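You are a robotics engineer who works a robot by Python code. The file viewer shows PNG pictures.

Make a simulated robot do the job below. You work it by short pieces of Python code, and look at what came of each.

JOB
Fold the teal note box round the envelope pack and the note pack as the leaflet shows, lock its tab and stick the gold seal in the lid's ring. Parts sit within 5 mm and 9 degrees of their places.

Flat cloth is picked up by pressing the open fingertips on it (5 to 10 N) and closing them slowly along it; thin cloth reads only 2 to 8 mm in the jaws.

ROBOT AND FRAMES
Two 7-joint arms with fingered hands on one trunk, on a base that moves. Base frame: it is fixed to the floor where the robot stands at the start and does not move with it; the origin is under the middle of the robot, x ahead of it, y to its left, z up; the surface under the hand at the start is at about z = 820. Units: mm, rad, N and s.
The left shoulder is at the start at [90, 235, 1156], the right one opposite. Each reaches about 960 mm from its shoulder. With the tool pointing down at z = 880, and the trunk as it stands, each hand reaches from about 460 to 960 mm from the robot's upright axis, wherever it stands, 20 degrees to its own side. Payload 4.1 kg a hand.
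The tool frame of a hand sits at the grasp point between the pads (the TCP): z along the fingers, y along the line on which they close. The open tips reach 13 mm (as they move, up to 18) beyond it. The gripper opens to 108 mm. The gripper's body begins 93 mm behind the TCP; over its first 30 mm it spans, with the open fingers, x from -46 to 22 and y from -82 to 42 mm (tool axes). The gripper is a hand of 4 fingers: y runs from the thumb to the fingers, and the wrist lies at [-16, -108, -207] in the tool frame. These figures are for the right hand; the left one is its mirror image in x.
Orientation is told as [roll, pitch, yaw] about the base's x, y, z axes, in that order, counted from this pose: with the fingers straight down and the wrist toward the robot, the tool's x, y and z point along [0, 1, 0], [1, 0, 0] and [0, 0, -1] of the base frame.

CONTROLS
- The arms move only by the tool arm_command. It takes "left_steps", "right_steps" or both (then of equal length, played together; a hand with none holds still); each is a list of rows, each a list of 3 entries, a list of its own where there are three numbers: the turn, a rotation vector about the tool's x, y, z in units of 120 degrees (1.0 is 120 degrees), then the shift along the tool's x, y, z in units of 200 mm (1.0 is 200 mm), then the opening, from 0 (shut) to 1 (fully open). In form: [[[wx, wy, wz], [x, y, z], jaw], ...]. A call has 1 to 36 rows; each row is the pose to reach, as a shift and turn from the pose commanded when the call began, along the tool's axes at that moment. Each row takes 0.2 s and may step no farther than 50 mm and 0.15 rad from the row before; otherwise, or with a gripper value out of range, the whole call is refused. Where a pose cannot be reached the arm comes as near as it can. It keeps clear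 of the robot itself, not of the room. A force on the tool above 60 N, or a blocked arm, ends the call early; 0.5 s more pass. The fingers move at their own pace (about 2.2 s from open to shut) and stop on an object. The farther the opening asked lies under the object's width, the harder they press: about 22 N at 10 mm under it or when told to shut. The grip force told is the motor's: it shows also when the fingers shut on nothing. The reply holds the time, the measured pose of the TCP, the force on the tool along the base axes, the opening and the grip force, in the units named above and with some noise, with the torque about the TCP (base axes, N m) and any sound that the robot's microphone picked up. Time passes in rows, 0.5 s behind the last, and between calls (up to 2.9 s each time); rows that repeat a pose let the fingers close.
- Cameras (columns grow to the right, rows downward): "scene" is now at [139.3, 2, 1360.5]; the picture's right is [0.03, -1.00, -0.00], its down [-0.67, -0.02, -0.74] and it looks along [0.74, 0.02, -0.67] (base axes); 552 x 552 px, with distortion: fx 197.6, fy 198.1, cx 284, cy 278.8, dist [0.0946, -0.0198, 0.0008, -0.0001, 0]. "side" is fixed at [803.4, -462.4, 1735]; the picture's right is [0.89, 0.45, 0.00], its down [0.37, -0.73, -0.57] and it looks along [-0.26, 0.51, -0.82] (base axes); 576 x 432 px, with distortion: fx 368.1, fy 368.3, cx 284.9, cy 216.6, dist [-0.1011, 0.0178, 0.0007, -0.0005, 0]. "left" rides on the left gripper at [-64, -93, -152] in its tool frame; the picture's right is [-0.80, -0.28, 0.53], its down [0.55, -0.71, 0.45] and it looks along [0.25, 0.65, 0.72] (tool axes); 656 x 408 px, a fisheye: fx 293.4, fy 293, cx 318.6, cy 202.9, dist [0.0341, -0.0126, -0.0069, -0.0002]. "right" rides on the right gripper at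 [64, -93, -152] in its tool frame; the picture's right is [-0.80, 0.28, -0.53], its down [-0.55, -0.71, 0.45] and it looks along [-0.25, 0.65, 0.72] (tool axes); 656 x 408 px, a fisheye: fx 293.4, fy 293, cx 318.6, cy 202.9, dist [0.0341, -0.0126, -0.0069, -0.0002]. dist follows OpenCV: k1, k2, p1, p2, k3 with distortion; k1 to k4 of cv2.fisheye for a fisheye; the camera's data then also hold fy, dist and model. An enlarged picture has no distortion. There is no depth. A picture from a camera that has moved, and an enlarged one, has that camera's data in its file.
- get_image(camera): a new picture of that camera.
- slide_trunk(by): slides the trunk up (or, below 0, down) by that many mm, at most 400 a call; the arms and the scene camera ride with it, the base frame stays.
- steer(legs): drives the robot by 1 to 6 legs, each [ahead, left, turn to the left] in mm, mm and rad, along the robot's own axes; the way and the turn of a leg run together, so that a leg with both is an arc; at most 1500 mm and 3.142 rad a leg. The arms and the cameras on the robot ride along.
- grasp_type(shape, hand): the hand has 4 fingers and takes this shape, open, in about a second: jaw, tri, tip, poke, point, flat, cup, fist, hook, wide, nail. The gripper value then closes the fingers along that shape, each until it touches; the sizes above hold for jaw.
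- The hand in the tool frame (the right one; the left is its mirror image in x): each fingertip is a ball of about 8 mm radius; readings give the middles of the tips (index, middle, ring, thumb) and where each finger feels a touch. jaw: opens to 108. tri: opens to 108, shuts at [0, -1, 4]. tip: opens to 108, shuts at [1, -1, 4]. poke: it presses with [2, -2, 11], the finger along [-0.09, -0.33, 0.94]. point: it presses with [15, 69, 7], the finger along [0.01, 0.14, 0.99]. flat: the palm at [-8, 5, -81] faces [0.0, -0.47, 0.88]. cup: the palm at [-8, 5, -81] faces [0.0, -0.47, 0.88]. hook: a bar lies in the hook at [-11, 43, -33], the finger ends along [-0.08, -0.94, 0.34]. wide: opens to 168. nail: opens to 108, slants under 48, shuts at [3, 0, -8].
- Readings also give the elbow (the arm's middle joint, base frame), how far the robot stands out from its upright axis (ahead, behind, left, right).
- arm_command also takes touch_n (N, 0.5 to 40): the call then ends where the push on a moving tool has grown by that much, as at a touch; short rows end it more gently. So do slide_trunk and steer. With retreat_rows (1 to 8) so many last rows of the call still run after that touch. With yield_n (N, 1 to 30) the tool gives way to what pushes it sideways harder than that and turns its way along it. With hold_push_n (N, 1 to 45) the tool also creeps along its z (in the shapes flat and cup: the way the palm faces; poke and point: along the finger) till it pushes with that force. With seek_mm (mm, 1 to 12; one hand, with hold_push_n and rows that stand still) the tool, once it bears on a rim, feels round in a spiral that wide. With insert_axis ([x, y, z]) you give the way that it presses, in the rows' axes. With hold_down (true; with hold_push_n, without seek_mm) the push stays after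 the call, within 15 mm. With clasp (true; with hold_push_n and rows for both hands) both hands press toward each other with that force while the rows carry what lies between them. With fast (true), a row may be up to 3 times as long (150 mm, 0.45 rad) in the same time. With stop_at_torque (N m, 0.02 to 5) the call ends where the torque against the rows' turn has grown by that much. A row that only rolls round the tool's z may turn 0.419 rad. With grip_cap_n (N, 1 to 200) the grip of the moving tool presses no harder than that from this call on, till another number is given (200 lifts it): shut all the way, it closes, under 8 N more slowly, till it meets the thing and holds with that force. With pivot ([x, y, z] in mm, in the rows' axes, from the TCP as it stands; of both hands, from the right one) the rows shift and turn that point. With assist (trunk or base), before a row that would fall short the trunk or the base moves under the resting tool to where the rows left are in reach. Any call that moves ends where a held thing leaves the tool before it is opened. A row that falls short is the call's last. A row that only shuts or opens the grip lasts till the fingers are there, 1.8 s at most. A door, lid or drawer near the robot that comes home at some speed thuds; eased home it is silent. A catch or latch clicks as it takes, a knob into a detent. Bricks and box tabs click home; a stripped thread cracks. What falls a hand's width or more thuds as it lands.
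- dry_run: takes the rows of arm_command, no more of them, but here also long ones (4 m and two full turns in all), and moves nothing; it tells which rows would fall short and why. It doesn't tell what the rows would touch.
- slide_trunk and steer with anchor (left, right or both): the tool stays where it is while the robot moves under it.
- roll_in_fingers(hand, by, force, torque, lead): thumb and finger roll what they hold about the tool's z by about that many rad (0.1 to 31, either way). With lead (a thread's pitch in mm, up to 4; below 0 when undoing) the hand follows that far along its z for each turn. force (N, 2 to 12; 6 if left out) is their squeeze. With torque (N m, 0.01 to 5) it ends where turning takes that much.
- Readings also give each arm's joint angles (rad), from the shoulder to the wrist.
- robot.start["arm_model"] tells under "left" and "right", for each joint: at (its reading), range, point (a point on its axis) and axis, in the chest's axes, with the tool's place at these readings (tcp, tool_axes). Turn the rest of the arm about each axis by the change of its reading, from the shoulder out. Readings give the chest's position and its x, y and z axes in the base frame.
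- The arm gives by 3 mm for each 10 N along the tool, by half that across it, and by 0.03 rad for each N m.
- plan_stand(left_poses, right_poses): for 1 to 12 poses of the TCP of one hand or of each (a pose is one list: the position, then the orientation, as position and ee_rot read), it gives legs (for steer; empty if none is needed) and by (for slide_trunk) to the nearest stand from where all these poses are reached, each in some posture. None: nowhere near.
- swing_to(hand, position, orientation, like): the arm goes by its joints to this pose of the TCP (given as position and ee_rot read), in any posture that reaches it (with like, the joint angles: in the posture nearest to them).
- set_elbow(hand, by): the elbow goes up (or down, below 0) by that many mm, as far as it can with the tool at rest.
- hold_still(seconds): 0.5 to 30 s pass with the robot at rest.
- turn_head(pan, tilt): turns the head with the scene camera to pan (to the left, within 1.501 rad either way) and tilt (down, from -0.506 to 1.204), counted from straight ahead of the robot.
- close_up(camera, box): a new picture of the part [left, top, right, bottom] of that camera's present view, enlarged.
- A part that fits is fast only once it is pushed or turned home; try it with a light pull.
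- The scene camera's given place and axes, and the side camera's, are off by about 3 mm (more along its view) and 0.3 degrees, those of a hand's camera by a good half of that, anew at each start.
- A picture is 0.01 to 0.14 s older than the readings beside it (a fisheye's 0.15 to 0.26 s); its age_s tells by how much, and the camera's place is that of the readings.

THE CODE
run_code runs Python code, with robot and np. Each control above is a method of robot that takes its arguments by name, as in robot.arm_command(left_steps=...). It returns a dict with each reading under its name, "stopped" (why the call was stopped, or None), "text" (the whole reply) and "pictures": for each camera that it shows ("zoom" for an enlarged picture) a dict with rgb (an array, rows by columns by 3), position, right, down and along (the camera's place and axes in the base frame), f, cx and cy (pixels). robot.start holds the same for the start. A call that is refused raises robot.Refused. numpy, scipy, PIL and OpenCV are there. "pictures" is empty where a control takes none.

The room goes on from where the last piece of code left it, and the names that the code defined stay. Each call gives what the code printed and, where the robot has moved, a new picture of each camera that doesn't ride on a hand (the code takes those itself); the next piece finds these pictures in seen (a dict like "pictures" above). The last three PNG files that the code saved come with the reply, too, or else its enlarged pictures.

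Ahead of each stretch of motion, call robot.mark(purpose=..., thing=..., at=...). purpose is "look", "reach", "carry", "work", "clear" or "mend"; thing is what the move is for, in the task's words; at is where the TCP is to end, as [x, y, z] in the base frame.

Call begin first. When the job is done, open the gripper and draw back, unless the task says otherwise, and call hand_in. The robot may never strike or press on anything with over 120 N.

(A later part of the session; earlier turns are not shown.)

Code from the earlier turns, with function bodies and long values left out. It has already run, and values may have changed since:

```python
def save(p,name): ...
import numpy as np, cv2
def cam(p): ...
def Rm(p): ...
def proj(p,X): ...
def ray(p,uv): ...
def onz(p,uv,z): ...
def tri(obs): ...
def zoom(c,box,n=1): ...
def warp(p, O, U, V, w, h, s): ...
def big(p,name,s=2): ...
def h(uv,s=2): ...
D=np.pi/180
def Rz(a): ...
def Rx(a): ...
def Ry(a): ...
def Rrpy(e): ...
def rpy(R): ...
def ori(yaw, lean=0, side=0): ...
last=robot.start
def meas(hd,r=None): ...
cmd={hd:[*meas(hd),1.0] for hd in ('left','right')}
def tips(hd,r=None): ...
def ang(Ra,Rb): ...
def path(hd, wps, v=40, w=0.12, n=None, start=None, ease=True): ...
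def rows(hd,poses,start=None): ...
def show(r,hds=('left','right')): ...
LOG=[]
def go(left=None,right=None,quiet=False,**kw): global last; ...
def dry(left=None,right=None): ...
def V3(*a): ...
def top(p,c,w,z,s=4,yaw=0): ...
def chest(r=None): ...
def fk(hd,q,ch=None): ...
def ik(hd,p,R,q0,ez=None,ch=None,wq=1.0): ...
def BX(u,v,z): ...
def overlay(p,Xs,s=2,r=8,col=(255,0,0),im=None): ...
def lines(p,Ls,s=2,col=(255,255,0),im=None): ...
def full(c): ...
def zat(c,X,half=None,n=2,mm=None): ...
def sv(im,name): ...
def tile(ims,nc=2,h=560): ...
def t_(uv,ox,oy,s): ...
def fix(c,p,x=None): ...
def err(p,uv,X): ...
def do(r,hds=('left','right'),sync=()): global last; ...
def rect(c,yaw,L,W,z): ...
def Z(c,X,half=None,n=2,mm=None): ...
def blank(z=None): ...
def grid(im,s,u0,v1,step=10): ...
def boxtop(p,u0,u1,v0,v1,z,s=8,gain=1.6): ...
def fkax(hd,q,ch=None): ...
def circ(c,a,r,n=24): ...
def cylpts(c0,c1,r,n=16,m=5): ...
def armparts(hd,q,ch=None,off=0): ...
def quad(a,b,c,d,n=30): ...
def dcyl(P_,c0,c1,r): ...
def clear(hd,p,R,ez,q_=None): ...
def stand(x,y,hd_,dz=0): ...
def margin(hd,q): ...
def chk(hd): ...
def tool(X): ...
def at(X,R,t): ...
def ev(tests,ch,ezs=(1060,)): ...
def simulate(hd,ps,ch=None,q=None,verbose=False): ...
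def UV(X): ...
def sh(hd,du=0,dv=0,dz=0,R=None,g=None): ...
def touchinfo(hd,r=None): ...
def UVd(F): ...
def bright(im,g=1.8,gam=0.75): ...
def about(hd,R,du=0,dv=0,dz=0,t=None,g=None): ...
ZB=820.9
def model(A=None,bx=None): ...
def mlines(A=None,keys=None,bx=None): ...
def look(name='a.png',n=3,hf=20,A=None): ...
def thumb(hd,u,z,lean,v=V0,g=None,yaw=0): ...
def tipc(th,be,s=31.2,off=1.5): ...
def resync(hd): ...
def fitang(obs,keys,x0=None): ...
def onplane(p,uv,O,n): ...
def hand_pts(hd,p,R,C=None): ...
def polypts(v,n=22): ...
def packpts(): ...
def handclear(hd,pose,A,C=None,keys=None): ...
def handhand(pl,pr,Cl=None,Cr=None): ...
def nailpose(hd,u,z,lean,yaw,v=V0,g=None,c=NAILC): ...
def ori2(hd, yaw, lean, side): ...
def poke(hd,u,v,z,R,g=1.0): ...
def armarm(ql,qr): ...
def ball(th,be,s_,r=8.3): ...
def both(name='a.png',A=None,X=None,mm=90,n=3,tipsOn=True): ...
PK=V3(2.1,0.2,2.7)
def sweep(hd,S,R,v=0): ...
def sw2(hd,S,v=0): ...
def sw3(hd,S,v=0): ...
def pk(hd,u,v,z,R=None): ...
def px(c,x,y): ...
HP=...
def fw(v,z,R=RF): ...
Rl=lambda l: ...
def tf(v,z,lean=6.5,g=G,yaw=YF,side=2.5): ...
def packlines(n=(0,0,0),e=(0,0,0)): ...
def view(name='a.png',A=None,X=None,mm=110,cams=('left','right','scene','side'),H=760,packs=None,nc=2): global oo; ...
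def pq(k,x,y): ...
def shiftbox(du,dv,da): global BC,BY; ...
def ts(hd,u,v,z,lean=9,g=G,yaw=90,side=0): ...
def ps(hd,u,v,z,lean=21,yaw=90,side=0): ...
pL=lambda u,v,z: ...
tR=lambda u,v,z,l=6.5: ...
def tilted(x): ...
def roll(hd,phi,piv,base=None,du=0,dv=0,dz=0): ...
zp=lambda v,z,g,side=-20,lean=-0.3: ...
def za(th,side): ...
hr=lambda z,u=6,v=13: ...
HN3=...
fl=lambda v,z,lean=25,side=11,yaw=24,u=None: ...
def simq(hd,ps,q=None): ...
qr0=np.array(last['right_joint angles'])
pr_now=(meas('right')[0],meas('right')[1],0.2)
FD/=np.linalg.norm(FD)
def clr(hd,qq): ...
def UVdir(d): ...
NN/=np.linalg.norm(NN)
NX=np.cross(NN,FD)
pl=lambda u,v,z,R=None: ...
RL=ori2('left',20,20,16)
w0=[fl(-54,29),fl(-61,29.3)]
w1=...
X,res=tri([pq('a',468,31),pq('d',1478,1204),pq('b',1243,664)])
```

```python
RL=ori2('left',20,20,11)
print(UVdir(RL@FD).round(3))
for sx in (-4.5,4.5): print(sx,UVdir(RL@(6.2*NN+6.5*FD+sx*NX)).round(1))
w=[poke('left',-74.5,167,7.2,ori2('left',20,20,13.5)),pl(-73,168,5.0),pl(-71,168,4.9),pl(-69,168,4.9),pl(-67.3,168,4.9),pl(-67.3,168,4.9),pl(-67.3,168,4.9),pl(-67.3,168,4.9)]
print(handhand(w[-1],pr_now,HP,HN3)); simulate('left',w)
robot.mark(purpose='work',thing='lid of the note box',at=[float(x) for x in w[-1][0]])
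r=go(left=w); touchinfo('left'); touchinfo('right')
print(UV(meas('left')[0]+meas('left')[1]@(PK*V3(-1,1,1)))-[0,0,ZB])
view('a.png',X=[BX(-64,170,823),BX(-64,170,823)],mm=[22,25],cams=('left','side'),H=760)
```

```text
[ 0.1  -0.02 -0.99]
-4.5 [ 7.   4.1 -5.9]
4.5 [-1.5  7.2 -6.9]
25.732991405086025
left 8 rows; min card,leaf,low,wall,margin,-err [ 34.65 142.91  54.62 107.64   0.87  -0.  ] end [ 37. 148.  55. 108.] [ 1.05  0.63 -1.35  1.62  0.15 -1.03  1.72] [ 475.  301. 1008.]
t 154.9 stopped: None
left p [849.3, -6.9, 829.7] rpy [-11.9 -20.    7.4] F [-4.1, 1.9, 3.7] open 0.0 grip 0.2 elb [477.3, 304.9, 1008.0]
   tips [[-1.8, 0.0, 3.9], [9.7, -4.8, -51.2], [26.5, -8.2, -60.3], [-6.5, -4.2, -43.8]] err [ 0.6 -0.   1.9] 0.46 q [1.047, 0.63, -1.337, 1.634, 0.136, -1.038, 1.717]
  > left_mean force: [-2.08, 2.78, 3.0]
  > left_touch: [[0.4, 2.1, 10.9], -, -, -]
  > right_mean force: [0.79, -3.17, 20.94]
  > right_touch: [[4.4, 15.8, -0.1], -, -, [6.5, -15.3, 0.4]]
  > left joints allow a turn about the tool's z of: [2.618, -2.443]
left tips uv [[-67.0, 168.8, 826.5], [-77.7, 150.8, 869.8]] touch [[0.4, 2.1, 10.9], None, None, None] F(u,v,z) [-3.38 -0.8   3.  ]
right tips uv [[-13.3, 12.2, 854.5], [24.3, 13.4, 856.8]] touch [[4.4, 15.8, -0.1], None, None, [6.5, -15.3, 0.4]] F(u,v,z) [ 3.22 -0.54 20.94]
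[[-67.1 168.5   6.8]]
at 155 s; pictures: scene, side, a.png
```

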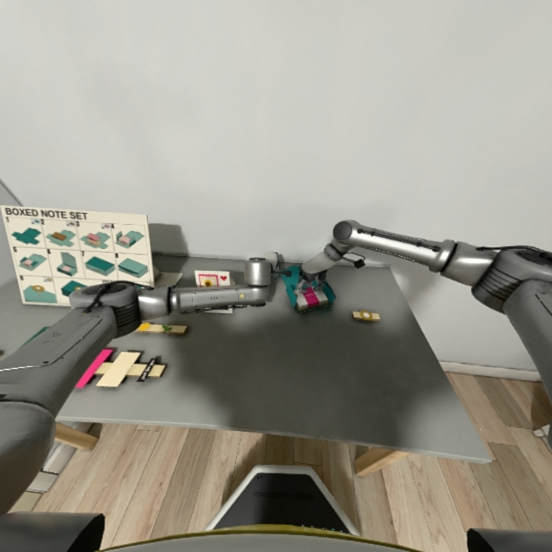

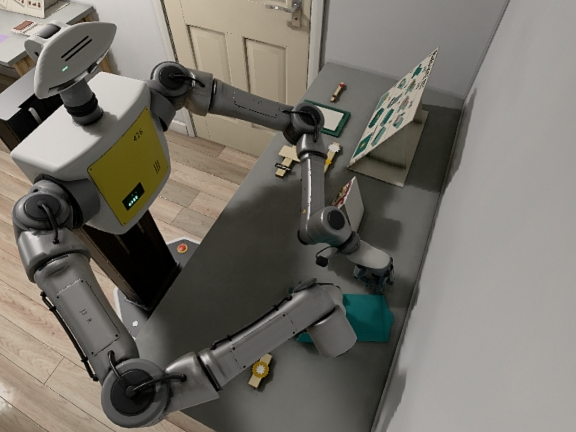

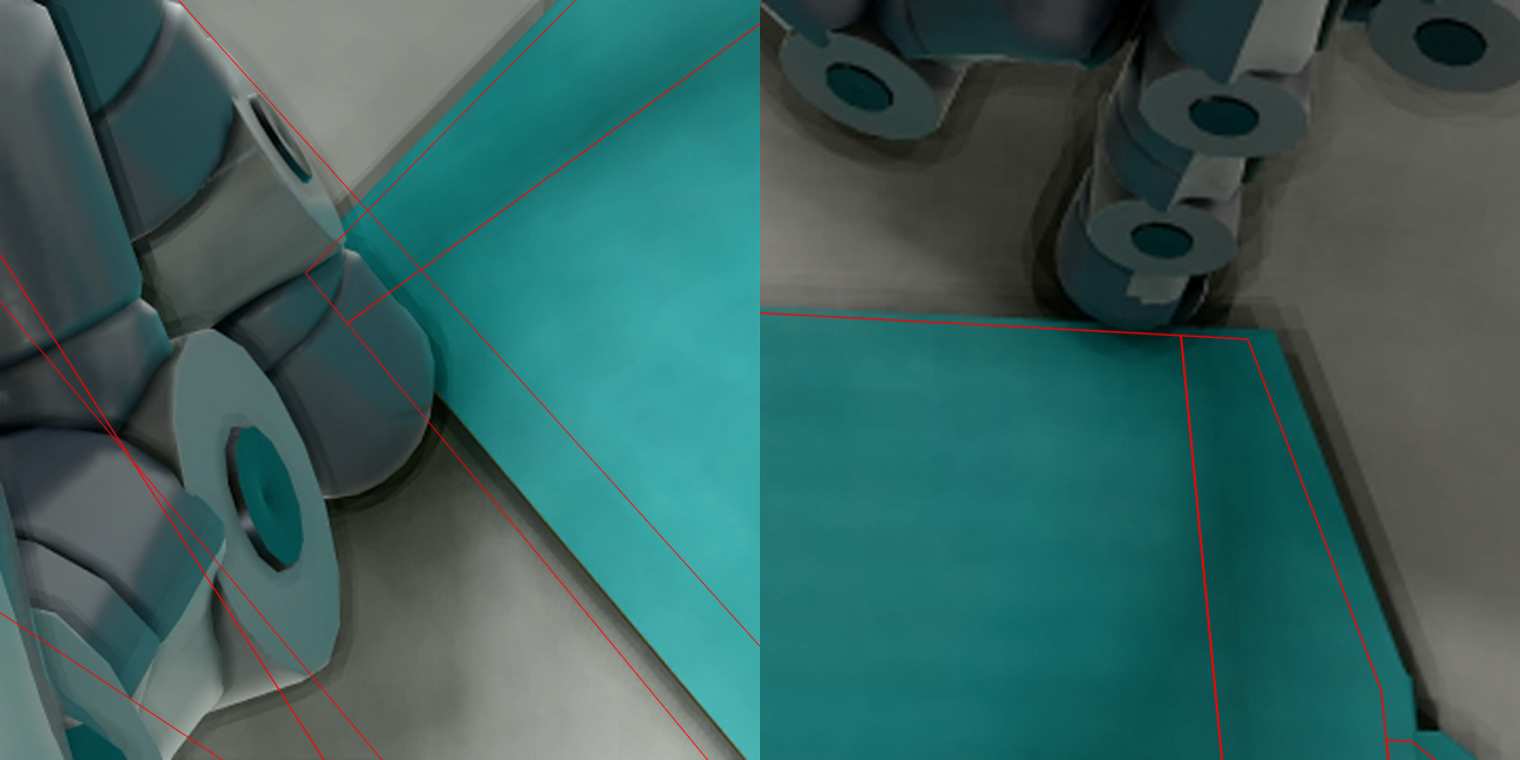

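```python
NC=PK*V3(-1,1,1)+6.2*NN+6.5*FD-4.5*NX
C0=cmd['left'][0]+cmd['left'][1]@NC; c0=UV(C0)[0]-[0,0,ZB]; print(c0)
def arc(al,du,yaw,lean=20,side=11,dr=0):
    R=ori2('left',yaw,lean,side); rho=c0[1]-46.5-dr
    return (at(BX(c0[0]+du,46.5+rho*np.cos(al*D),ZB+c0[2]+rho*np.sin(al*D)),R,NC),R,1.0)
als=[0.7,1.6,3,5,8,12,16.5,21.5,27,32.5,38,43,47,50,51]
w=[arc(a,0.3+1.5*a/50,20+10*a/50,20,11+4*a/50,2.5*(a/50)**2) for a in als]
qq=np.array(last['left_joint angles'])
for a,P_ in zip(als,w):
    qq,_,_=ik('left',P_[0],P_[1],qq)
    print(a,'hh %.0f'%handhand(P_,pr_now,HP,HN3),armarm(qq,qr0),clr('left',qq),handclear('left',P_,{'B':a*0.9,'lid':a*0.14},{k:v for k,v in HP.items() if k not in('idx','i1')}))
```

```text
[-60.3 172.1  -1. ]
0.7 hh 26 (47, 'cam', 'palm') (37, 56, 107) iDIP 12.8 | pack t3 71.1 | low 14.8
1.6 hh 27 (47, 'cam', 'palm') (37, 58, 107) iDIP 12.8 | pack t3 72.1 | low 16.8
3 hh 29 (47, 'cam', 'palm') (38, 61, 107) iDIP 12.7 | pack tMCP 73.2 | low 19.8
5 hh 32 (48, 'cam', 'palm') (38, 65, 107) iDIP 12.5 | pack tMCP 74.6 | low 24.2
8 hh 37 (49, 'cam', 'palm') (39, 72, 107) iDIP 12.3 | pack tMCP 76.7 | low 30.7
12 hh 43 (51, 'cam', 'palm') (41, 80, 108) iDIP 11.9 | pack tMCP 79.7 | low 39.3
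16.5 hh 50 (56, 'cam', 'palm') (44, 89, 110) iDIP 11.4 | pack tMCP 83.3 | low 48.7
21.5 hh 59 (62, 'cam', 'palm') (47, 99, 112) iDIP 10.5 | pack tMCP 87.5 | low 58.9
27 hh 69 (70, 'cam', 'palm') (52, 110, 116) iDIP 9.5 | pack tMCP 92.2 | low 69.7
32.5 hh 78 (79, 'cam', 'palm') (57, 119, 121) iDIP 8.2 | pack tMCP 97.0 | low 79.9
38 hh 82 (88, 'cam', 'palm') (64, 129, 126) iDIP 6.9 | pack tMCP 101.7 | low 89.3
43 hh 80 (97, 'cam', 'palm') (70, 136, 131) iDIP 5.7 | pack tIP 104.5 | low 97.2
47 hh 79 (100, 'palm', 'palm') (76, 142, 136) iDIP 4.7 | pack tIP 105.4 | low 103.0
50 hh 78 (99, 'palm', 'palm') (79, 146, 140) iDIP 3.9 | pack tIP 106.1 | low 107.1
51 hh 77 (99, 'palm', 'palm') (80, 147, 141) iDIP 3.7 | pack tIP 106.3 | low 108.3
at 155 s; pictures: none, as the robot has not moved
```

```python
robot.mark(purpose='work',thing='back wall and lid of the note box',at=[float(x) for x in w[-1][0]])
r=go(left=w); touchinfo('left'); touchinfo('right')
view('a.png',A={'B':46,'lid':7},X=[BX(-40,110,890),BX(0,110,880),BX(0,70,860),BX(0,90,860)],mm=[90,110,130,110])
```

```text
t 159.0 stopped: None
left p [806.1, -25.8, 922.0] rpy [-15.9 -19.5  -1.3] F [0.9, -0.5, 0.2] open 0.0 grip 0.1 elb [468.7, 345.8, 1059.3]
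   tips [[-3.0, -1.3, 2.9], [9.7, -4.8, -51.2], [26.5, -8.2, -60.3], [-6.5, -4.2, -43.8]] err [-0.6  0.3 -0.9] 0.28 q [1.134, 0.778, -1.288, 1.897, 0.307, -1.004, 1.637]
  > right_touch: [[5.0, 16.4, -0.2], -, -, [5.9, -14.9, 0.6]]
  > left joints allow a turn about the tool's z of: [6.283, -1.92]
left tips uv [[-66.6, 119.2, 919.7], [-82.8, 106.7, 962.0]] touch None F(u,v,z) [0.82 0.63 0.2 ]
right tips uv [[-11.4, 14.4, 855.8], [24.8, 15.0, 856.5]] touch [[5.0, 16.4, -0.2], None, None, [5.9, -14.9, 0.6]] F(u,v,z) [ 1.5   0.44 20.1 ]
at 159 s; pictures: scene, side, a.png
```

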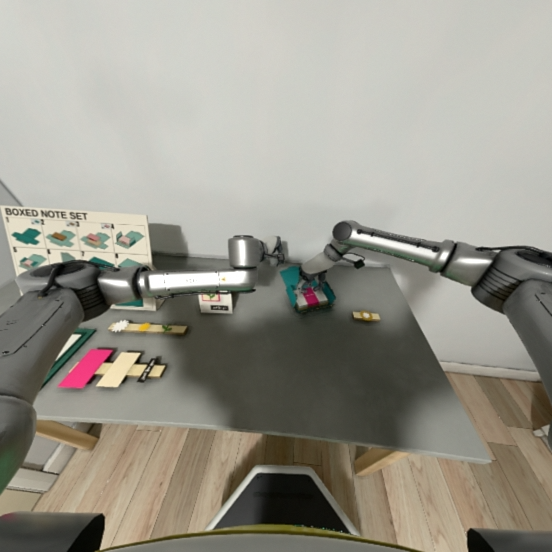

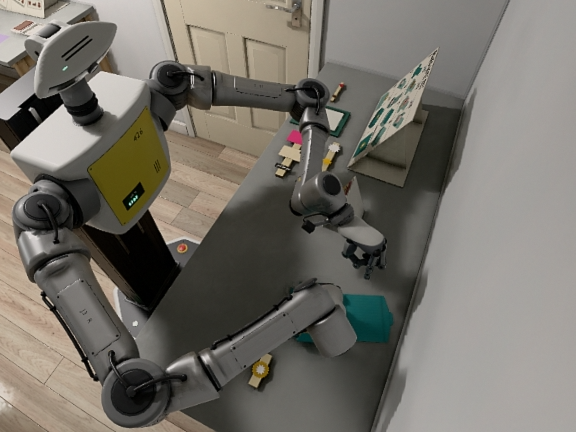

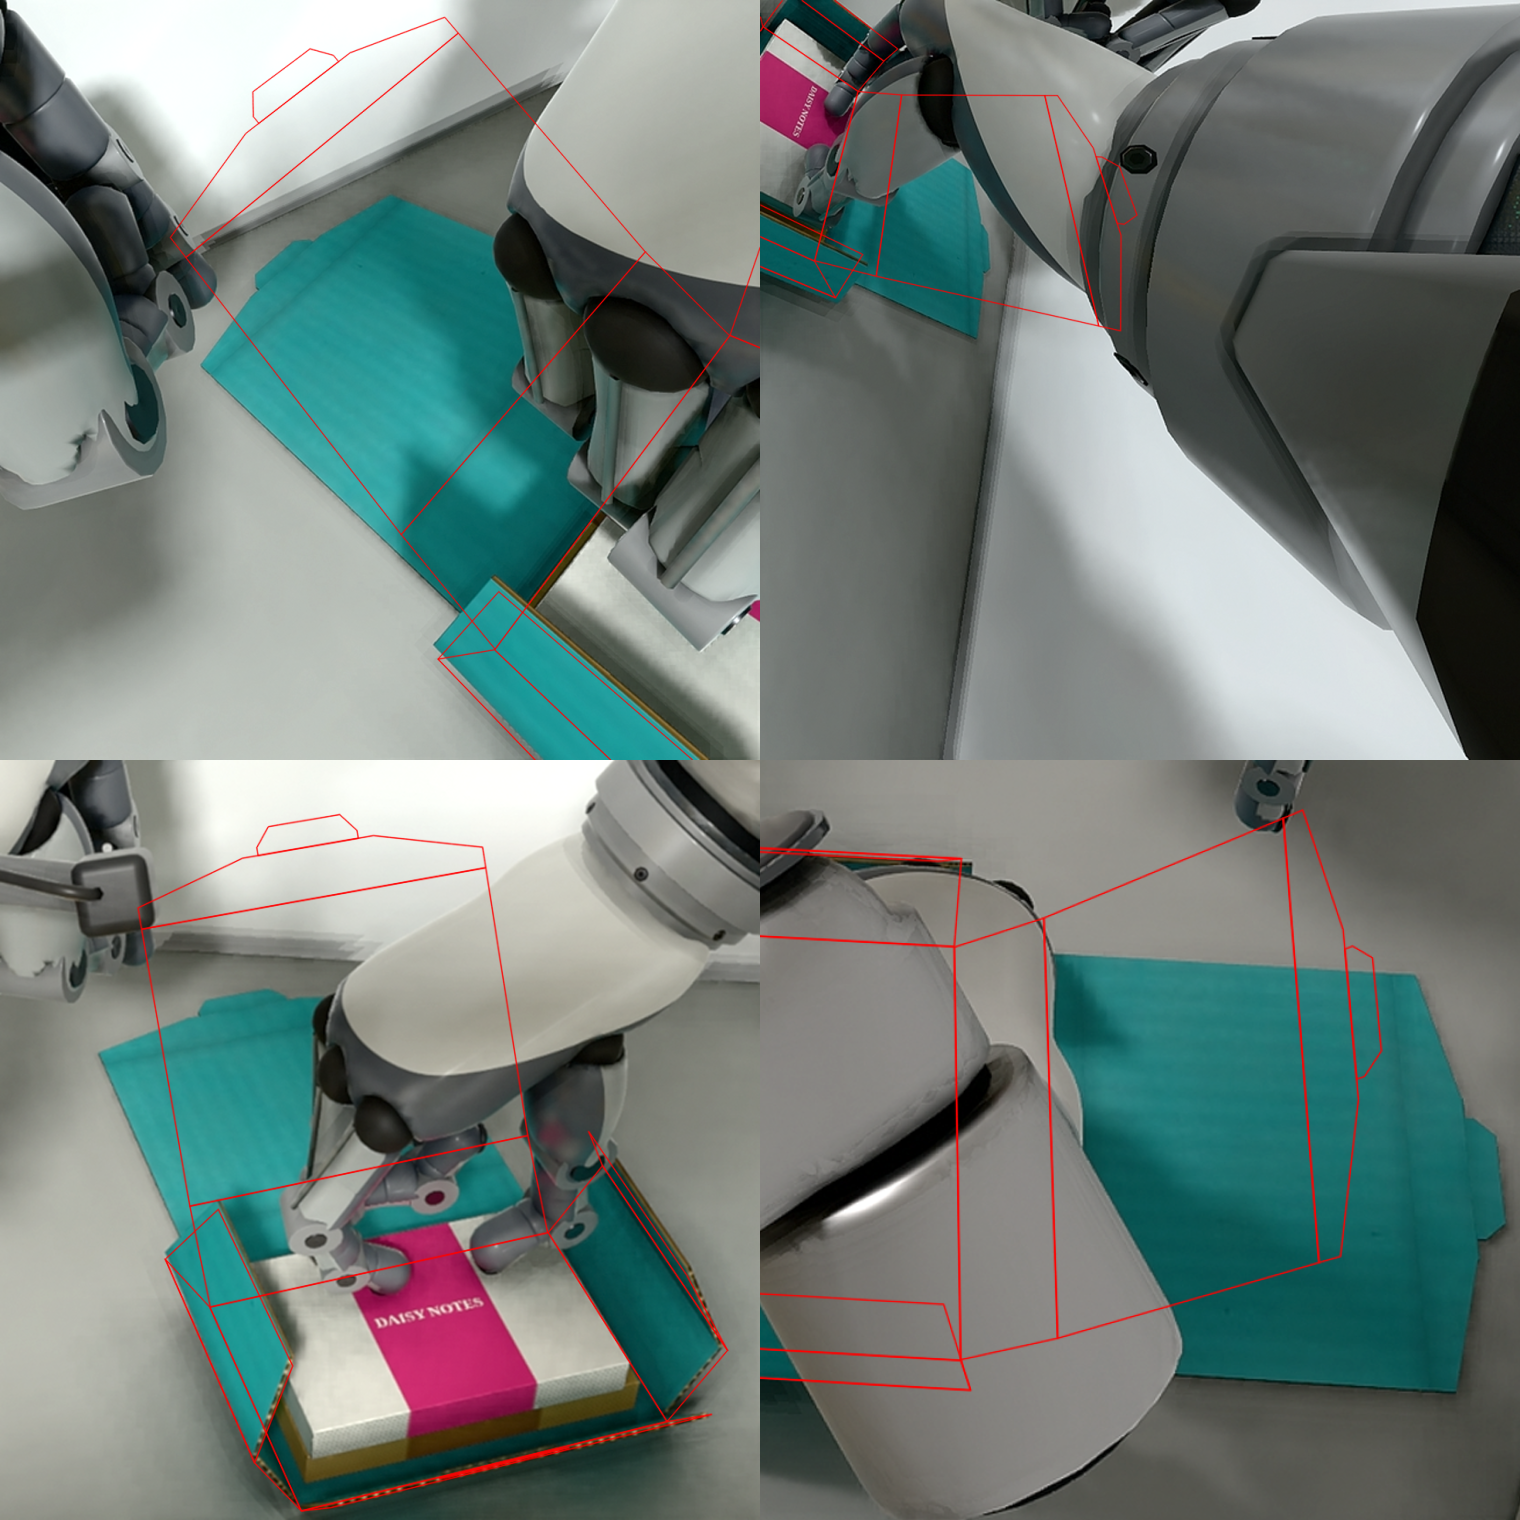

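```python
for nm,obs in (('Lcorner',[pq('a',201,366),pq('c',98,1054),pq('d',1417,975)]),('Rcorner',[pq('a',392,196),pq('b',976,339),pq('d',1456,1392)]),('tabL',[pq('a',256,272),pq('c',205,1001),pq('d',1475,1118)])):
    X,res=tri(obs); print(nm,UV(X)-[0,0,ZB],res)
view('a.png',X=[BX(-55,165,823),BX(-55,165,823),BX(55,165,823),BX(55,165,823),BX(55,165,823),BX(-55,165,823)],mm=[30,30,30,30,30,30],cams=('left','side','side','right','left','scene'),H=600,nc=3)
```

```text
Lcorner [[-60.9 184.6  -1.5]] [1.1 0.3 0.8]
Rcorner [[ 64.  183.5  -1.1]] [1.1 1.2 1.1]
tabL [[-14.1 195.5   6.5]] [0.9 0.8 0.4]
at 159 s; pictures: a.png
```

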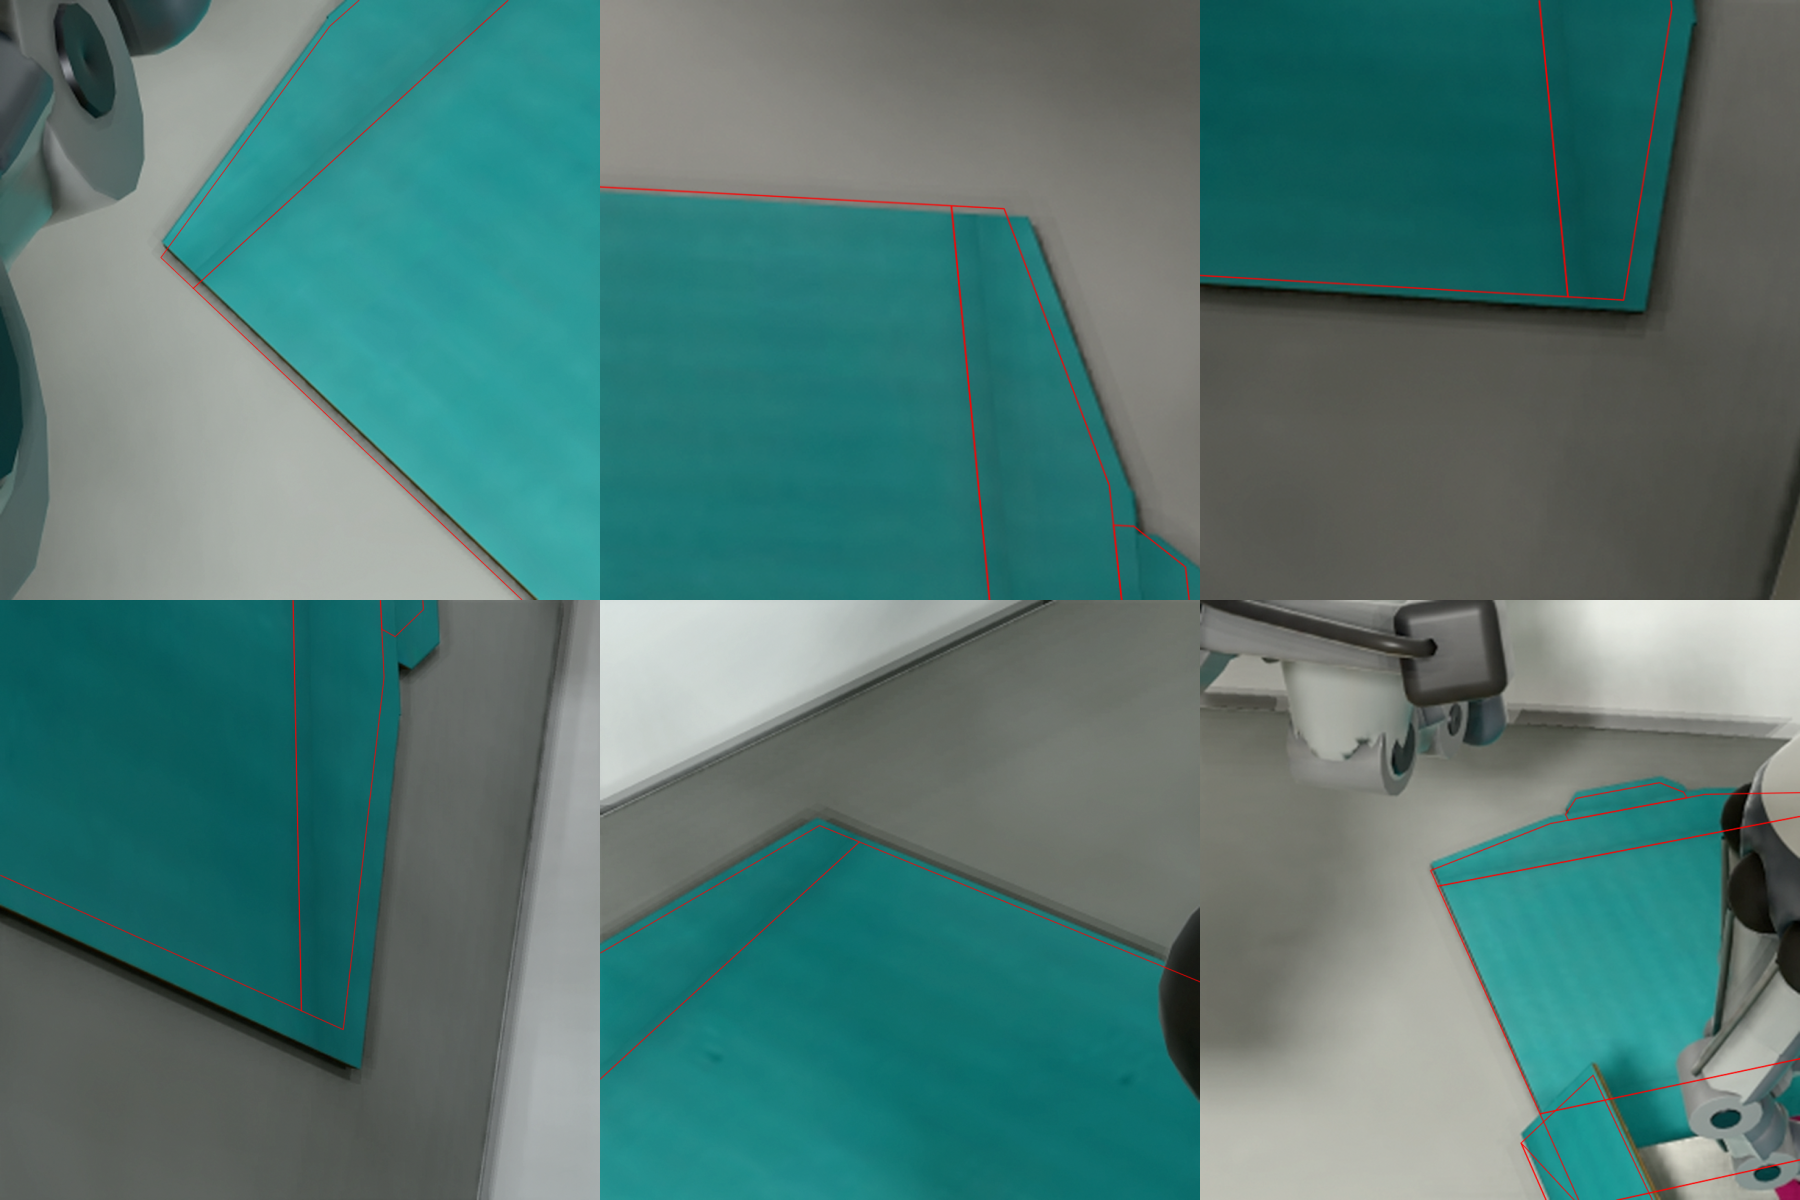

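```python
shiftbox(0.3,1.8,-0.45)
view('a.png',A={'tab':0},X=BX(0,193,823),mm=[28,28,28,28],cams=('left','side','right','scene'),H=800,nc=2)
```

```text
[ 724.58 -137.69  820.86] 23.08
at 159 s; pictures: a.png
```

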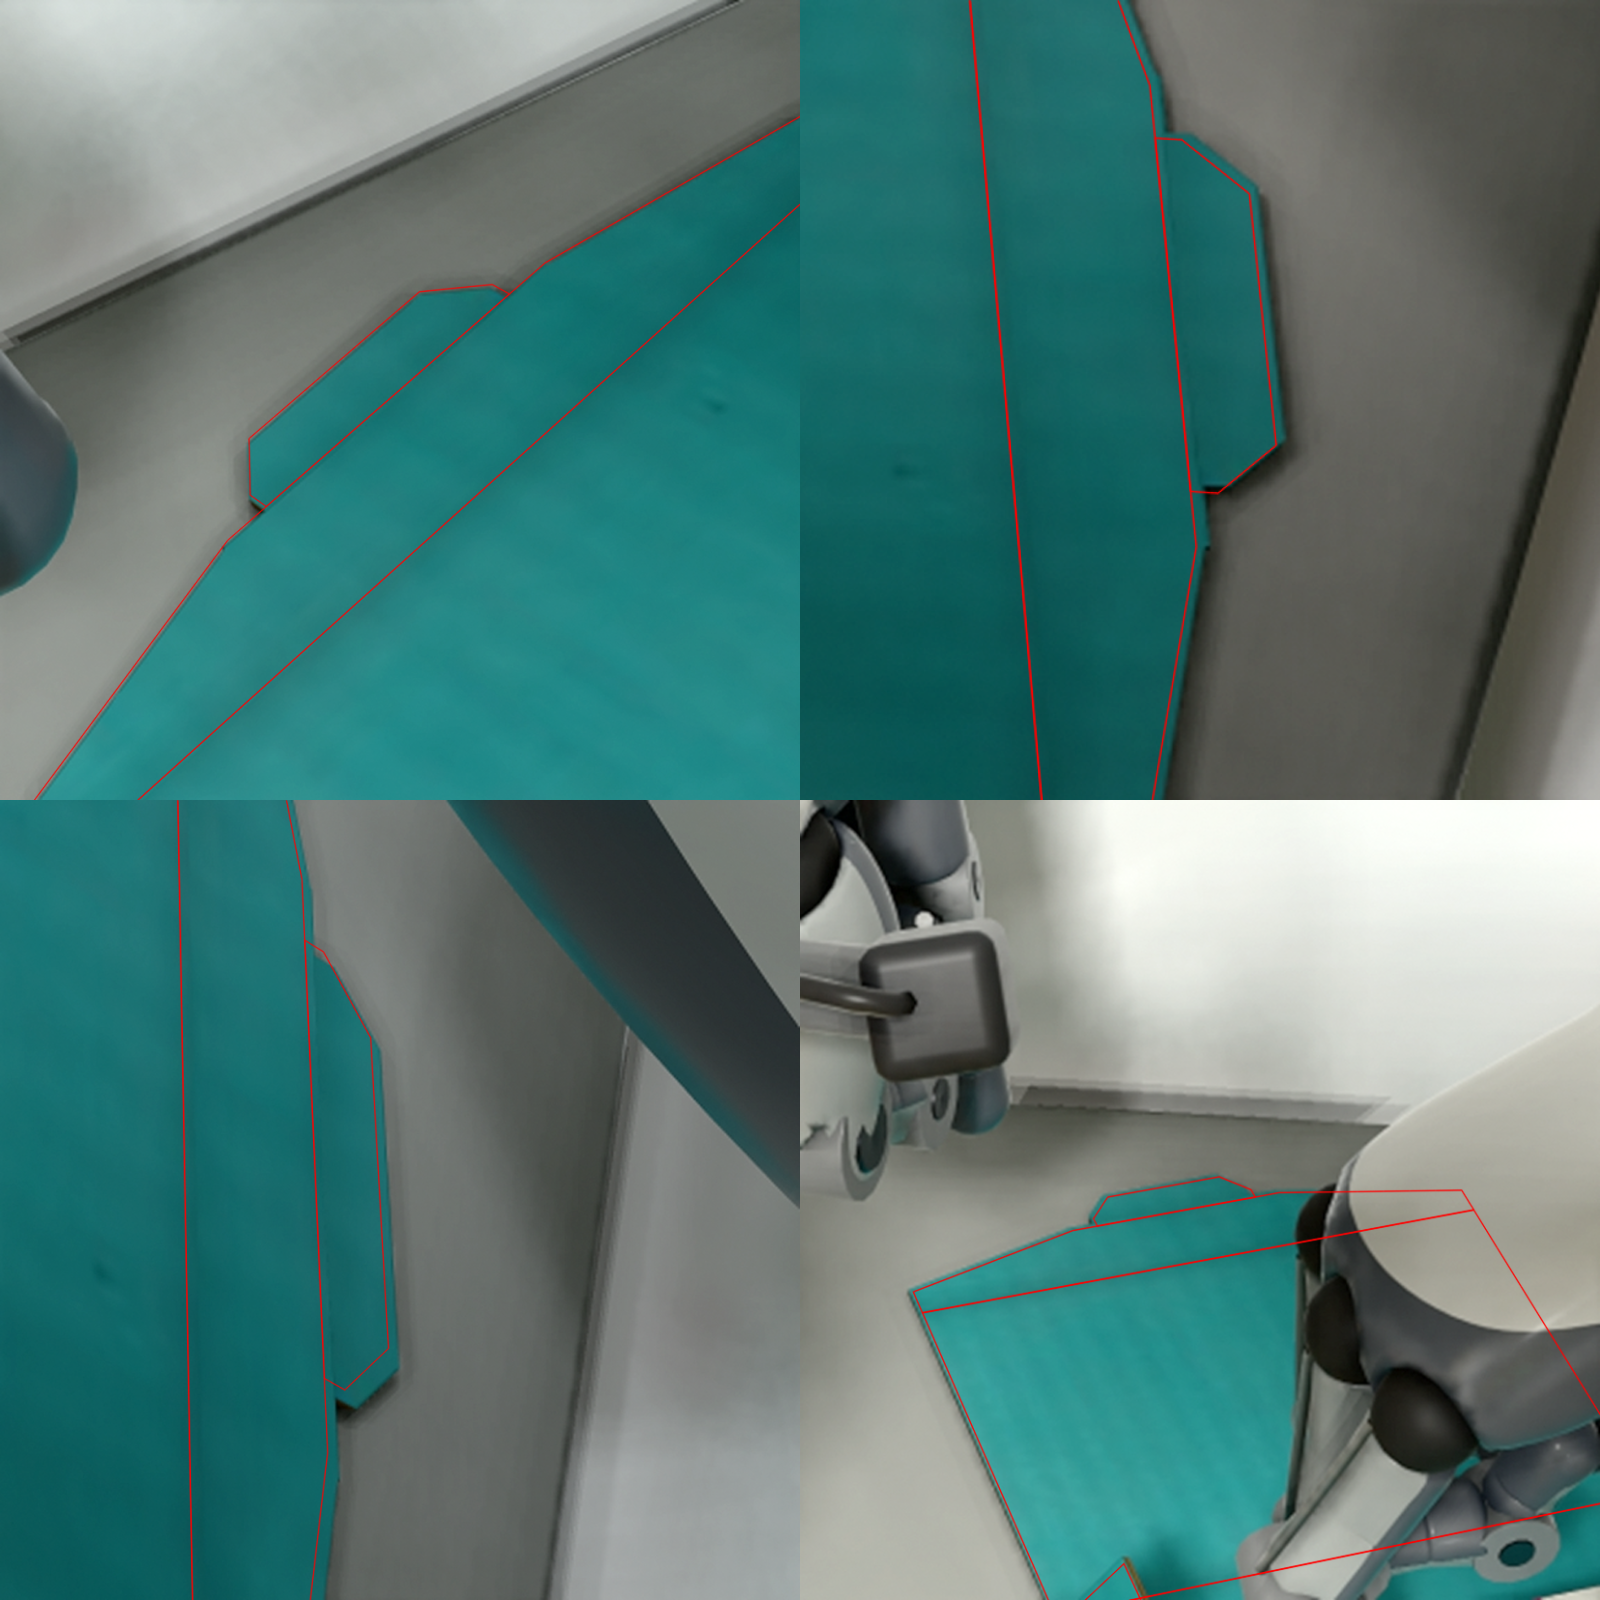

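```python
for r in LOG:
    if 55<r['time_s']<90:
        s='%.1f '%r['time_s']
        for hd in ('left','right'):
            p,R=meas(hd,r); t=r.get(hd+'_touch')
            s+='| %s %s rpy %s op %.0f th %s F %s t %s '%(hd[0],r.get(hd+'_shape'),np.round(np.array(r[hd+'_ee_rot'])/D),r[hd+'_opening'],(UV(tips(hd,r))[3]-[0,0,ZB]).round(1),UVd(r.get(hd+'_mean force',r[hd+'_ft_force'])).round(1),[x for x in (t or []) if x])
        print(s)
print({k:(np.round(v[0]).tolist(),v[1]) for k,v in HN3.items()})
```

```text
56.6 | l nail rpy [ -0. -12. -67.] op 16 th [-136.7  -26.4   17.5] F [0.6 0.1 0.4] t [] | r nail rpy [  0. -12. 113.] op 17 th [137.2 -24.9  17.4] F [-0.7  0.2  0.4] t [] 
59.0 | l nail rpy [ -0. -12. -67.] op 16 th [-135.4  -28.8    8.3] F [ 0.8  0.5 -0.2] t [] | r nail rpy [  0. -12. 113.] op 16 th [137.3 -23.7   7.4] F [ 0.6 -0.9  1. ] t [[5.7, -20.8, -0.9]] 
60.8 | l nail rpy [  0.  -4. -67.] op 16 th [-138.   -25.7    8.6] F [0.2 0.3 1.7] t [[-6.4, 13.2, 1.6]] | r nail rpy [ -0.  -4. 114.] op 16 th [137.9 -25.2   8.5] F [-0.2  0.4  2.3] t [[6.3, 12.9, 0.9]] 
62.7 | l nail rpy [  0.  -7. -67.] op 15 th [-132.4  -26.9    7.3] F [-1.8  0.4  2.3] t [[-1.0, -13.4, -0.7]] | r nail rpy [  0.  -7. 114.] op 16 th [133.5 -24.    7.6] F [1.9 0.1 1.4] t [[-1.1, -12.1, -0.3]] 
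64.3 | l nail rpy [  0.  -7. -67.] op 17 th [-131.4  -26.     8.8] F [-5.   0.2  2.6] t [[0.5, -12.9, -0.4]] | r nail rpy [  0.  -7. 113.] op 17 th [134.7 -24.3   6. ] F [3.2 0.9 0.3] t [[-4.3, -12.3, -0.9]] 
66.2 | l nail rpy [  0.  -7. -67.] op 15 th [-122.1  -26.    33.3] F [ 0.4 -0.4  0.8] t [] | r nail rpy [  0.  -7. 113.] op 15 th [123.6 -25.   33.4] F [ 0.7  0.4 -0.2] t [] 
68.2 | l nail rpy [  0. -12. -67.] op 16 th [-132.9  -26.7    7. ] F [-0.6  0.8  0.8] t [[-2.0, -13.9, -4.3]] | r nail rpy [ -0. -12. 113.] op 16 th [133.5 -26.4   7.6] F [1.2 1.  0.7] t [[1.6, -14.5, -4.2]] 
70.3 | l nail rpy [ -0. -20. -67.] op 15 th [-103.5  -26.7   46.4] F [-1.4  0.1  0.4] t [[-1.3, -7.4, -7.5]] | r nail rpy [  0. -21. 113.] op 15 th [103.5 -25.6  45.7] F [ 0.9  0.5 -0.1] t [[1.4, -7.4, -8.1]] 
71.8 | l nail rpy [  0. -19. -67.] op 16 th [-122.   -28.6   18.6] F [-0.1 -0.2 -0.7] t [] | r nail rpy [ -0. -19. 113.] op 15 th [120.8 -24.8  17.3] F [-0.2 -0.   0.1] t [] 
75.2 | l nail rpy [  0. -33. -50.] op 16 th [-64.4 -25.3  48.6] F [-0.6  0.6  0.4] t [[-5.9, -12.5, 1.1]] | r nail rpy [  0. -33.  96.] op 17 th [ 64.4 -26.8  50.8] F [-0.2 -0.2  0.3] t [[6.4, -11.3, -0.5]] 
77.3 | l nail rpy [ -0. -30. -35.] op 15 th [-48.8 -29.   45.3] F [-1.7 -0.2  0.3] t [[-6.1, -13.4, -1.6]] | r nail rpy [ -0. -30.  82.] op 17 th [ 53.4 -28.9  44.3] F [1.5 0.4 1.9] t [[-2.0, 13.3, -1.4], [6.2, -12.8, -0.2]] 
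79.6 | l nail rpy [  0. -12. -34.] op 16 th [-53.1 -27.8  38.1] F [ 0.2 -0.3  1.4] t [[-6.0, 12.7, 1.2], [-6.2, -12.1, 0.6]] | r nail rpy [ -0. -22.  82.] op 17 th [ 77.4 -27.4  66.2] F [-0.2  0.4 -0.7] t [] 
82.6 | l nail rpy [-23. -21.  20.] op 16 th [-85.8 -29.1  91.4] F [-1.2 -0.1  0.9] t [] | r nail rpy [ 24. -20.  27.] op 17 th [ 95.9 -28.   90.9] F [-0.1 -0.7  0.6] t [] 
84.2 | l poke rpy [-23. -21.  20.] op 0 th [-94.3 -26.2 129.3] F [-0.4 -0.2 -0.5] t [] | r nail rpy [ 24. -20.  27.] op 17 th [ 95.9 -28.   91. ] F [-0.6 -0.8 -0.5] t [] 
85.8 | l poke rpy [-23. -21.  20.] op 0 th [-94.5 -28.  128.2] F [-0.2  0.2  0.2] t [] | r poke rpy [ 24. -20.  27.] op 0 th [104.2 -24.6 126.9] F [-0.1  0.6 -0.3] t [] 
87.1 | l poke rpy [-24. -20.  20.] op 0 th [-106.9  -25.    95. ] F [0.7 0.4 0.1] t [] | r poke rpy [ 24. -20.  26.] op 0 th [115.6 -22.9  93. ] F [-0.3 -0.6 -0.6] t [] 
{'idx': ([2.0, 18.0, -8.0], 7.5), 'iDIP': ([5.0, 36.0, -15.0], 8), 'iPIP': ([3, 49, -33], 9), 'mDIP': ([-10.0, 5.0, -30.0], 8.5), 'mPIP': ([-12, 36, -32], 10), 'mtip': ([-9.0, -4.0, -52.0], 8), 'rPIP': ([-32, 28, -42], 10), 'rDIP': ([-29, 3, -40], 9), 'tIP': ([0.0, -41.0, -14.0], 8.5), 'iMCP': ([9, 30, -86], 12), 'tMCP': ([-4, -56, -55], 15), 't3': ([-6, -60, -80], 20), 'palm': ([-14, -20, -105], 38), 'cam': ([64, -93, -152], 24), 'rtip': ([-27.0, -8.0, -60.0], 8), 't2': ([-2, -49, -35], 9)}
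at 159 s; pictures: none, as the robot has not moved
```

```python
view('a.png',X=BX(-40,215,823),mm=[70,70,70,70],cams=('left','side','right','scene'),H=700,nc=2)
NT=V3(-5.1,16.3,0)
def ledge(u): return 79.6+94.3+7.1+(62-abs(u))*10.3/38.5
def farc(al,ov,psi,lean=-9,side=-2,u=-52,z0=-1.3,g=0.2):
    R=ori2('left',psi,lean,side); rho=ledge(u)-79.6-ov*0.966
    return (at(BX(u+ov*0.26,79.6+rho*np.cos(al*D),ZB+z0+rho*np.sin(al*D)),R,NT),R,g)
ql0=np.array(last['left_joint angles'])
for psi in (0,12,23,35):
    qq=ql0; o=[]
    for P_ in path('left',[farc(0,0,psi)]): qq,e,J=ik('left',P_[0],P_[1],qq)
    for a in (0,15,30,45,55):
        P_=farc(a,3,psi); qq,e,J=ik('left',P_[0],P_[1],qq)
        H=hand_pts('left',P_[0],P_[1],HN3)
        o.append((a,'hh',round(handhand(P_,pr_now,HN3,HN3)),armarm(qq,qr0)[0],clr('left',qq),'wall',round(935-max(c[0]+r_ for c,r_ in H.values())),round(float(margin('left',qq)),2)))
    print(psi); [print('   ',x) for x in o]
```

```text
0
    (0, 'hh', 21, 11, (73, 72, 41), 'wall', 21, 0.63)
    (15, 'hh', 31, 30, (86, 98, 44), 'wall', 24, 0.59)
    (30, 'hh', 42, 35, (100, 122, 53), 'wall', 34, 0.54)
    (45, 'hh', 50, 36, (113, 143, 68), 'wall', 48, 0.48)
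    (55, 'hh', 45, 28, (120, 155, 81), 'wall', 61, 0.44)
12
    (0, 'hh', 17, 20, (68, 71, 39), 'wall', 19, 0.75)
    (15, 'hh', 28, 33, (84, 98, 43), 'wall', 22, 0.71)
    (30, 'hh', 40, 41, (102, 122, 52), 'wall', 31, 0.66)
    (45, 'hh', 52, 46, (119, 143, 67), 'wall', 46, 0.61)
    (55, 'hh', 53, 35, (130, 154, 79), 'wall', 58, 0.58)
23
    (0, 'hh', 22, 22, (65, 71, 37), 'wall', 18, 0.87)
    (15, 'hh', 33, 36, (83, 98, 40), 'wall', 21, 0.83)
    (30, 'hh', 45, 48, (102, 122, 50), 'wall', 30, 0.79)
    (45, 'hh', 57, 56, (120, 143, 64), 'wall', 45, 0.74)
    (55, 'hh', 62, 44, (131, 154, 77), 'wall', 57, 0.71)
35
    (0, 'hh', 35, 32, (64, 71, 34), 'wall', 18, 0.92)
    (15, 'hh', 45, 44, (83, 97, 37), 'wall', 21, 0.94)
    (30, 'hh', 56, 58, (103, 122, 46), 'wall', 31, 0.92)
    (45, 'hh', 68, 70, (122, 143, 61), 'wall', 46, 0.88)
    (55, 'hh', 73, 59, (133, 154, 73), 'wall', 58, 0.85)
at 159 s; pictures: a.png
```

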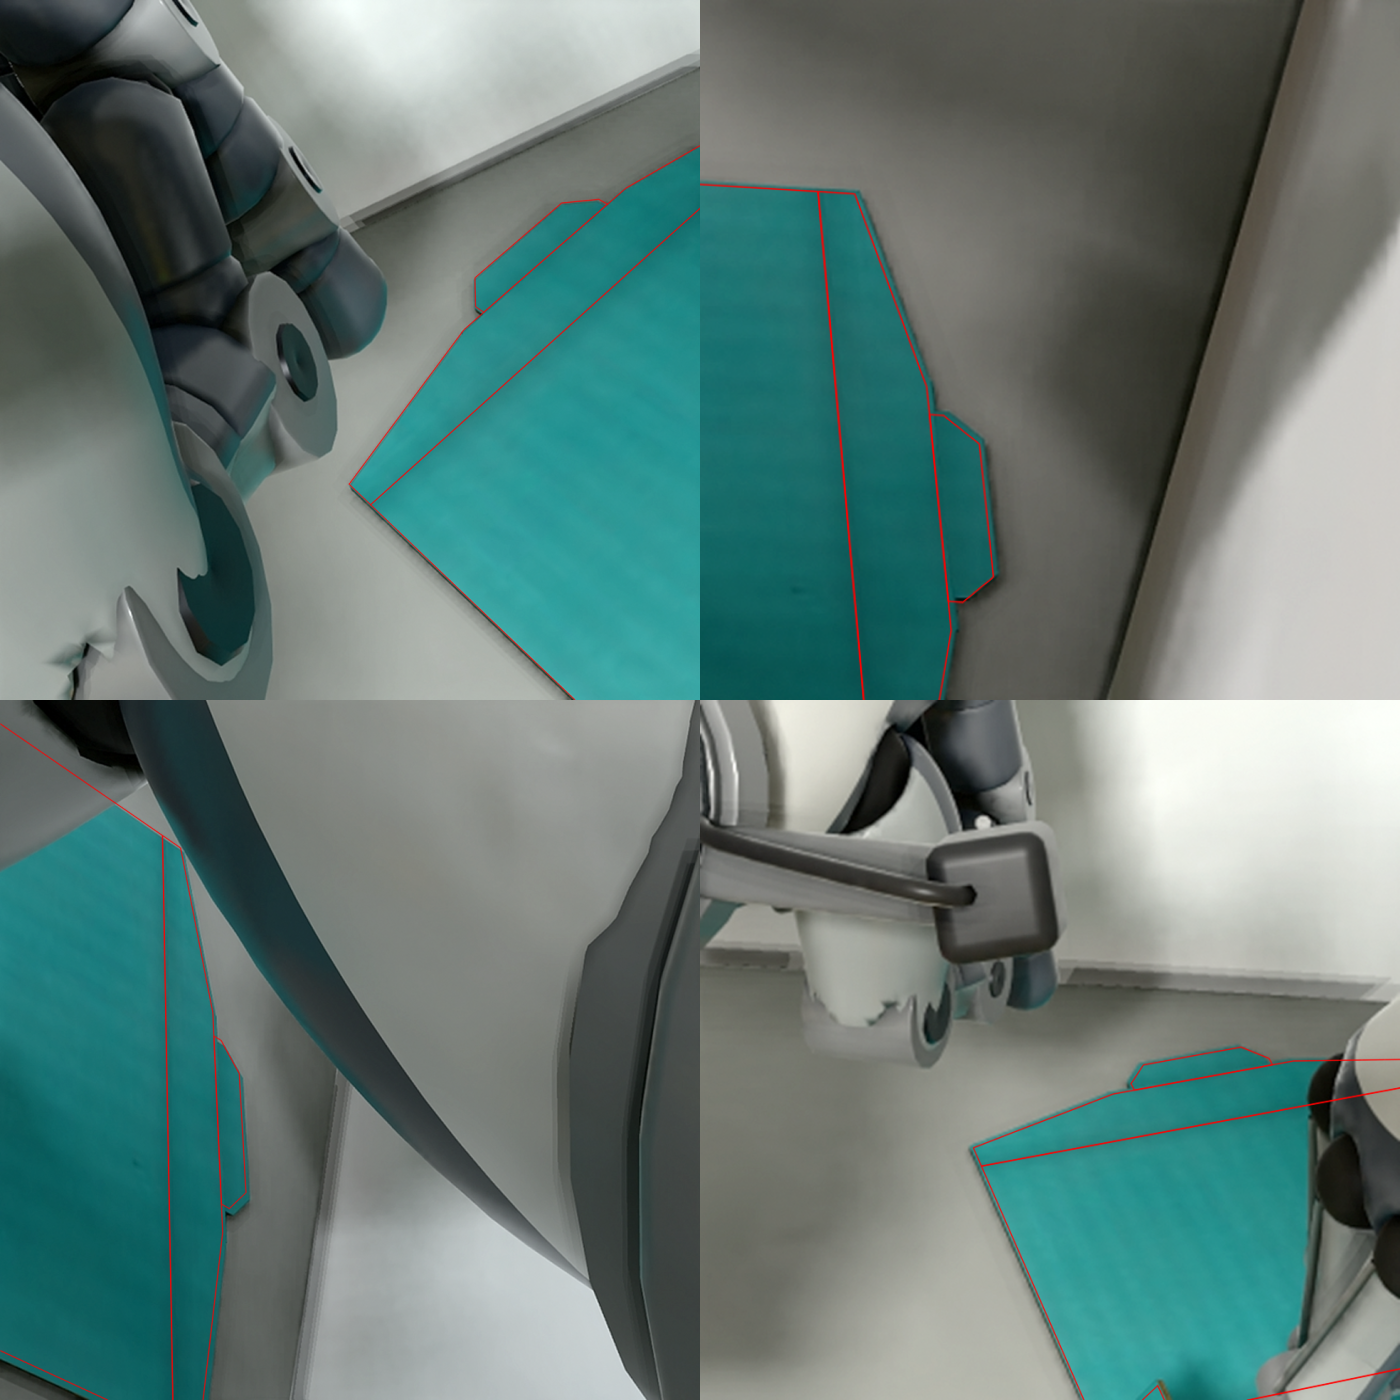

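```python
for k,x,y in (('b',1298,2),('b',1106,697),('a',360,225),('a',697,62),('c',335,1075),('d',1060,985)):
    z,uv=pq(k,x,y); print(k,np.round(onz(z,uv,819.6),1))
PSI=20
c_=cmd['left']; st=(c_[0],c_[1],1.0)
w1=path('left',[farc(35,-2,25,lean=6,side=6,u=-60,g=0.45),farc(14,-6,PSI,lean=-7,side=-1,u=-53,g=0.2),farc(2.2,-4,PSI)],v=26,w=0.11,start=st)
qq=ql0
for P_ in w1:
    qq,e,J=ik('left',P_[0],P_[1],qq); H=hand_pts('left',P_[0],P_[1],HN3); ex=max(0,(P_[2]-0.2)*54-8)
    print(round(P_[2],2),UV(P_[0])[0]-[0,0,ZB],'hh',round(handhand(P_,pr_now,HN3,HN3)),armarm(qq,qr0)[0],clr('left',qq),'wall',round(935-ex-max(c[0]+r_ for c,r_ in H.values())))
dry(left=w1)
```

```text
b [[933.8  70.4 819.6]]
b [[939.4 -82.9 819.6]]
a [[936.  -28.7 819.6]]
a [[ 939.6 -114.2  819.6]]
c [[936.3 -16.7 819.6]]
d [[935.3 -23.2 819.6]]
0.97 [-71.1 120.9  99.8] hh 69 98 (80, 148, 139) wall 48
0.88 [-72.4 125.8  93. ] hh 71 99 (78, 149, 131) wall 47
0.76 [-73.5 132.7  83.4] hh 73 90 (75, 142, 120) wall 46
0.65 [-73.7 139.9  73.5] hh 76 79 (72, 134, 108) wall 43
0.53 [-72.9 147.2  63.1] hh 71 67 (69, 126, 95) wall 41
0.42 [-71.  154.8  52.6] hh 58 55 (68, 118, 80) wall 37
0.32 [-67.8 164.5  42.6] hh 47 46 (72, 110, 60) wall 27
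0.21 [-65.1 171.9  29.7] hh 38 41 (76, 99, 41) wall 16
0.2 [-63.7 173.9  12.8] hh 30 33 (70, 83, 34) wall 13
0.2 [-63.3 174.    5.6] hh 27 29 (67, 75, 32) wall 12
every row is in reach
left fingertips at the last pose, as now bent (base frame): [[860.0, -15.0, 823.0], [865.0, -3.0, 877.0], [861.0, 13.0, 888.0], [864.0, -19.0, 870.0]]
at 159 s; pictures: scene, side
```

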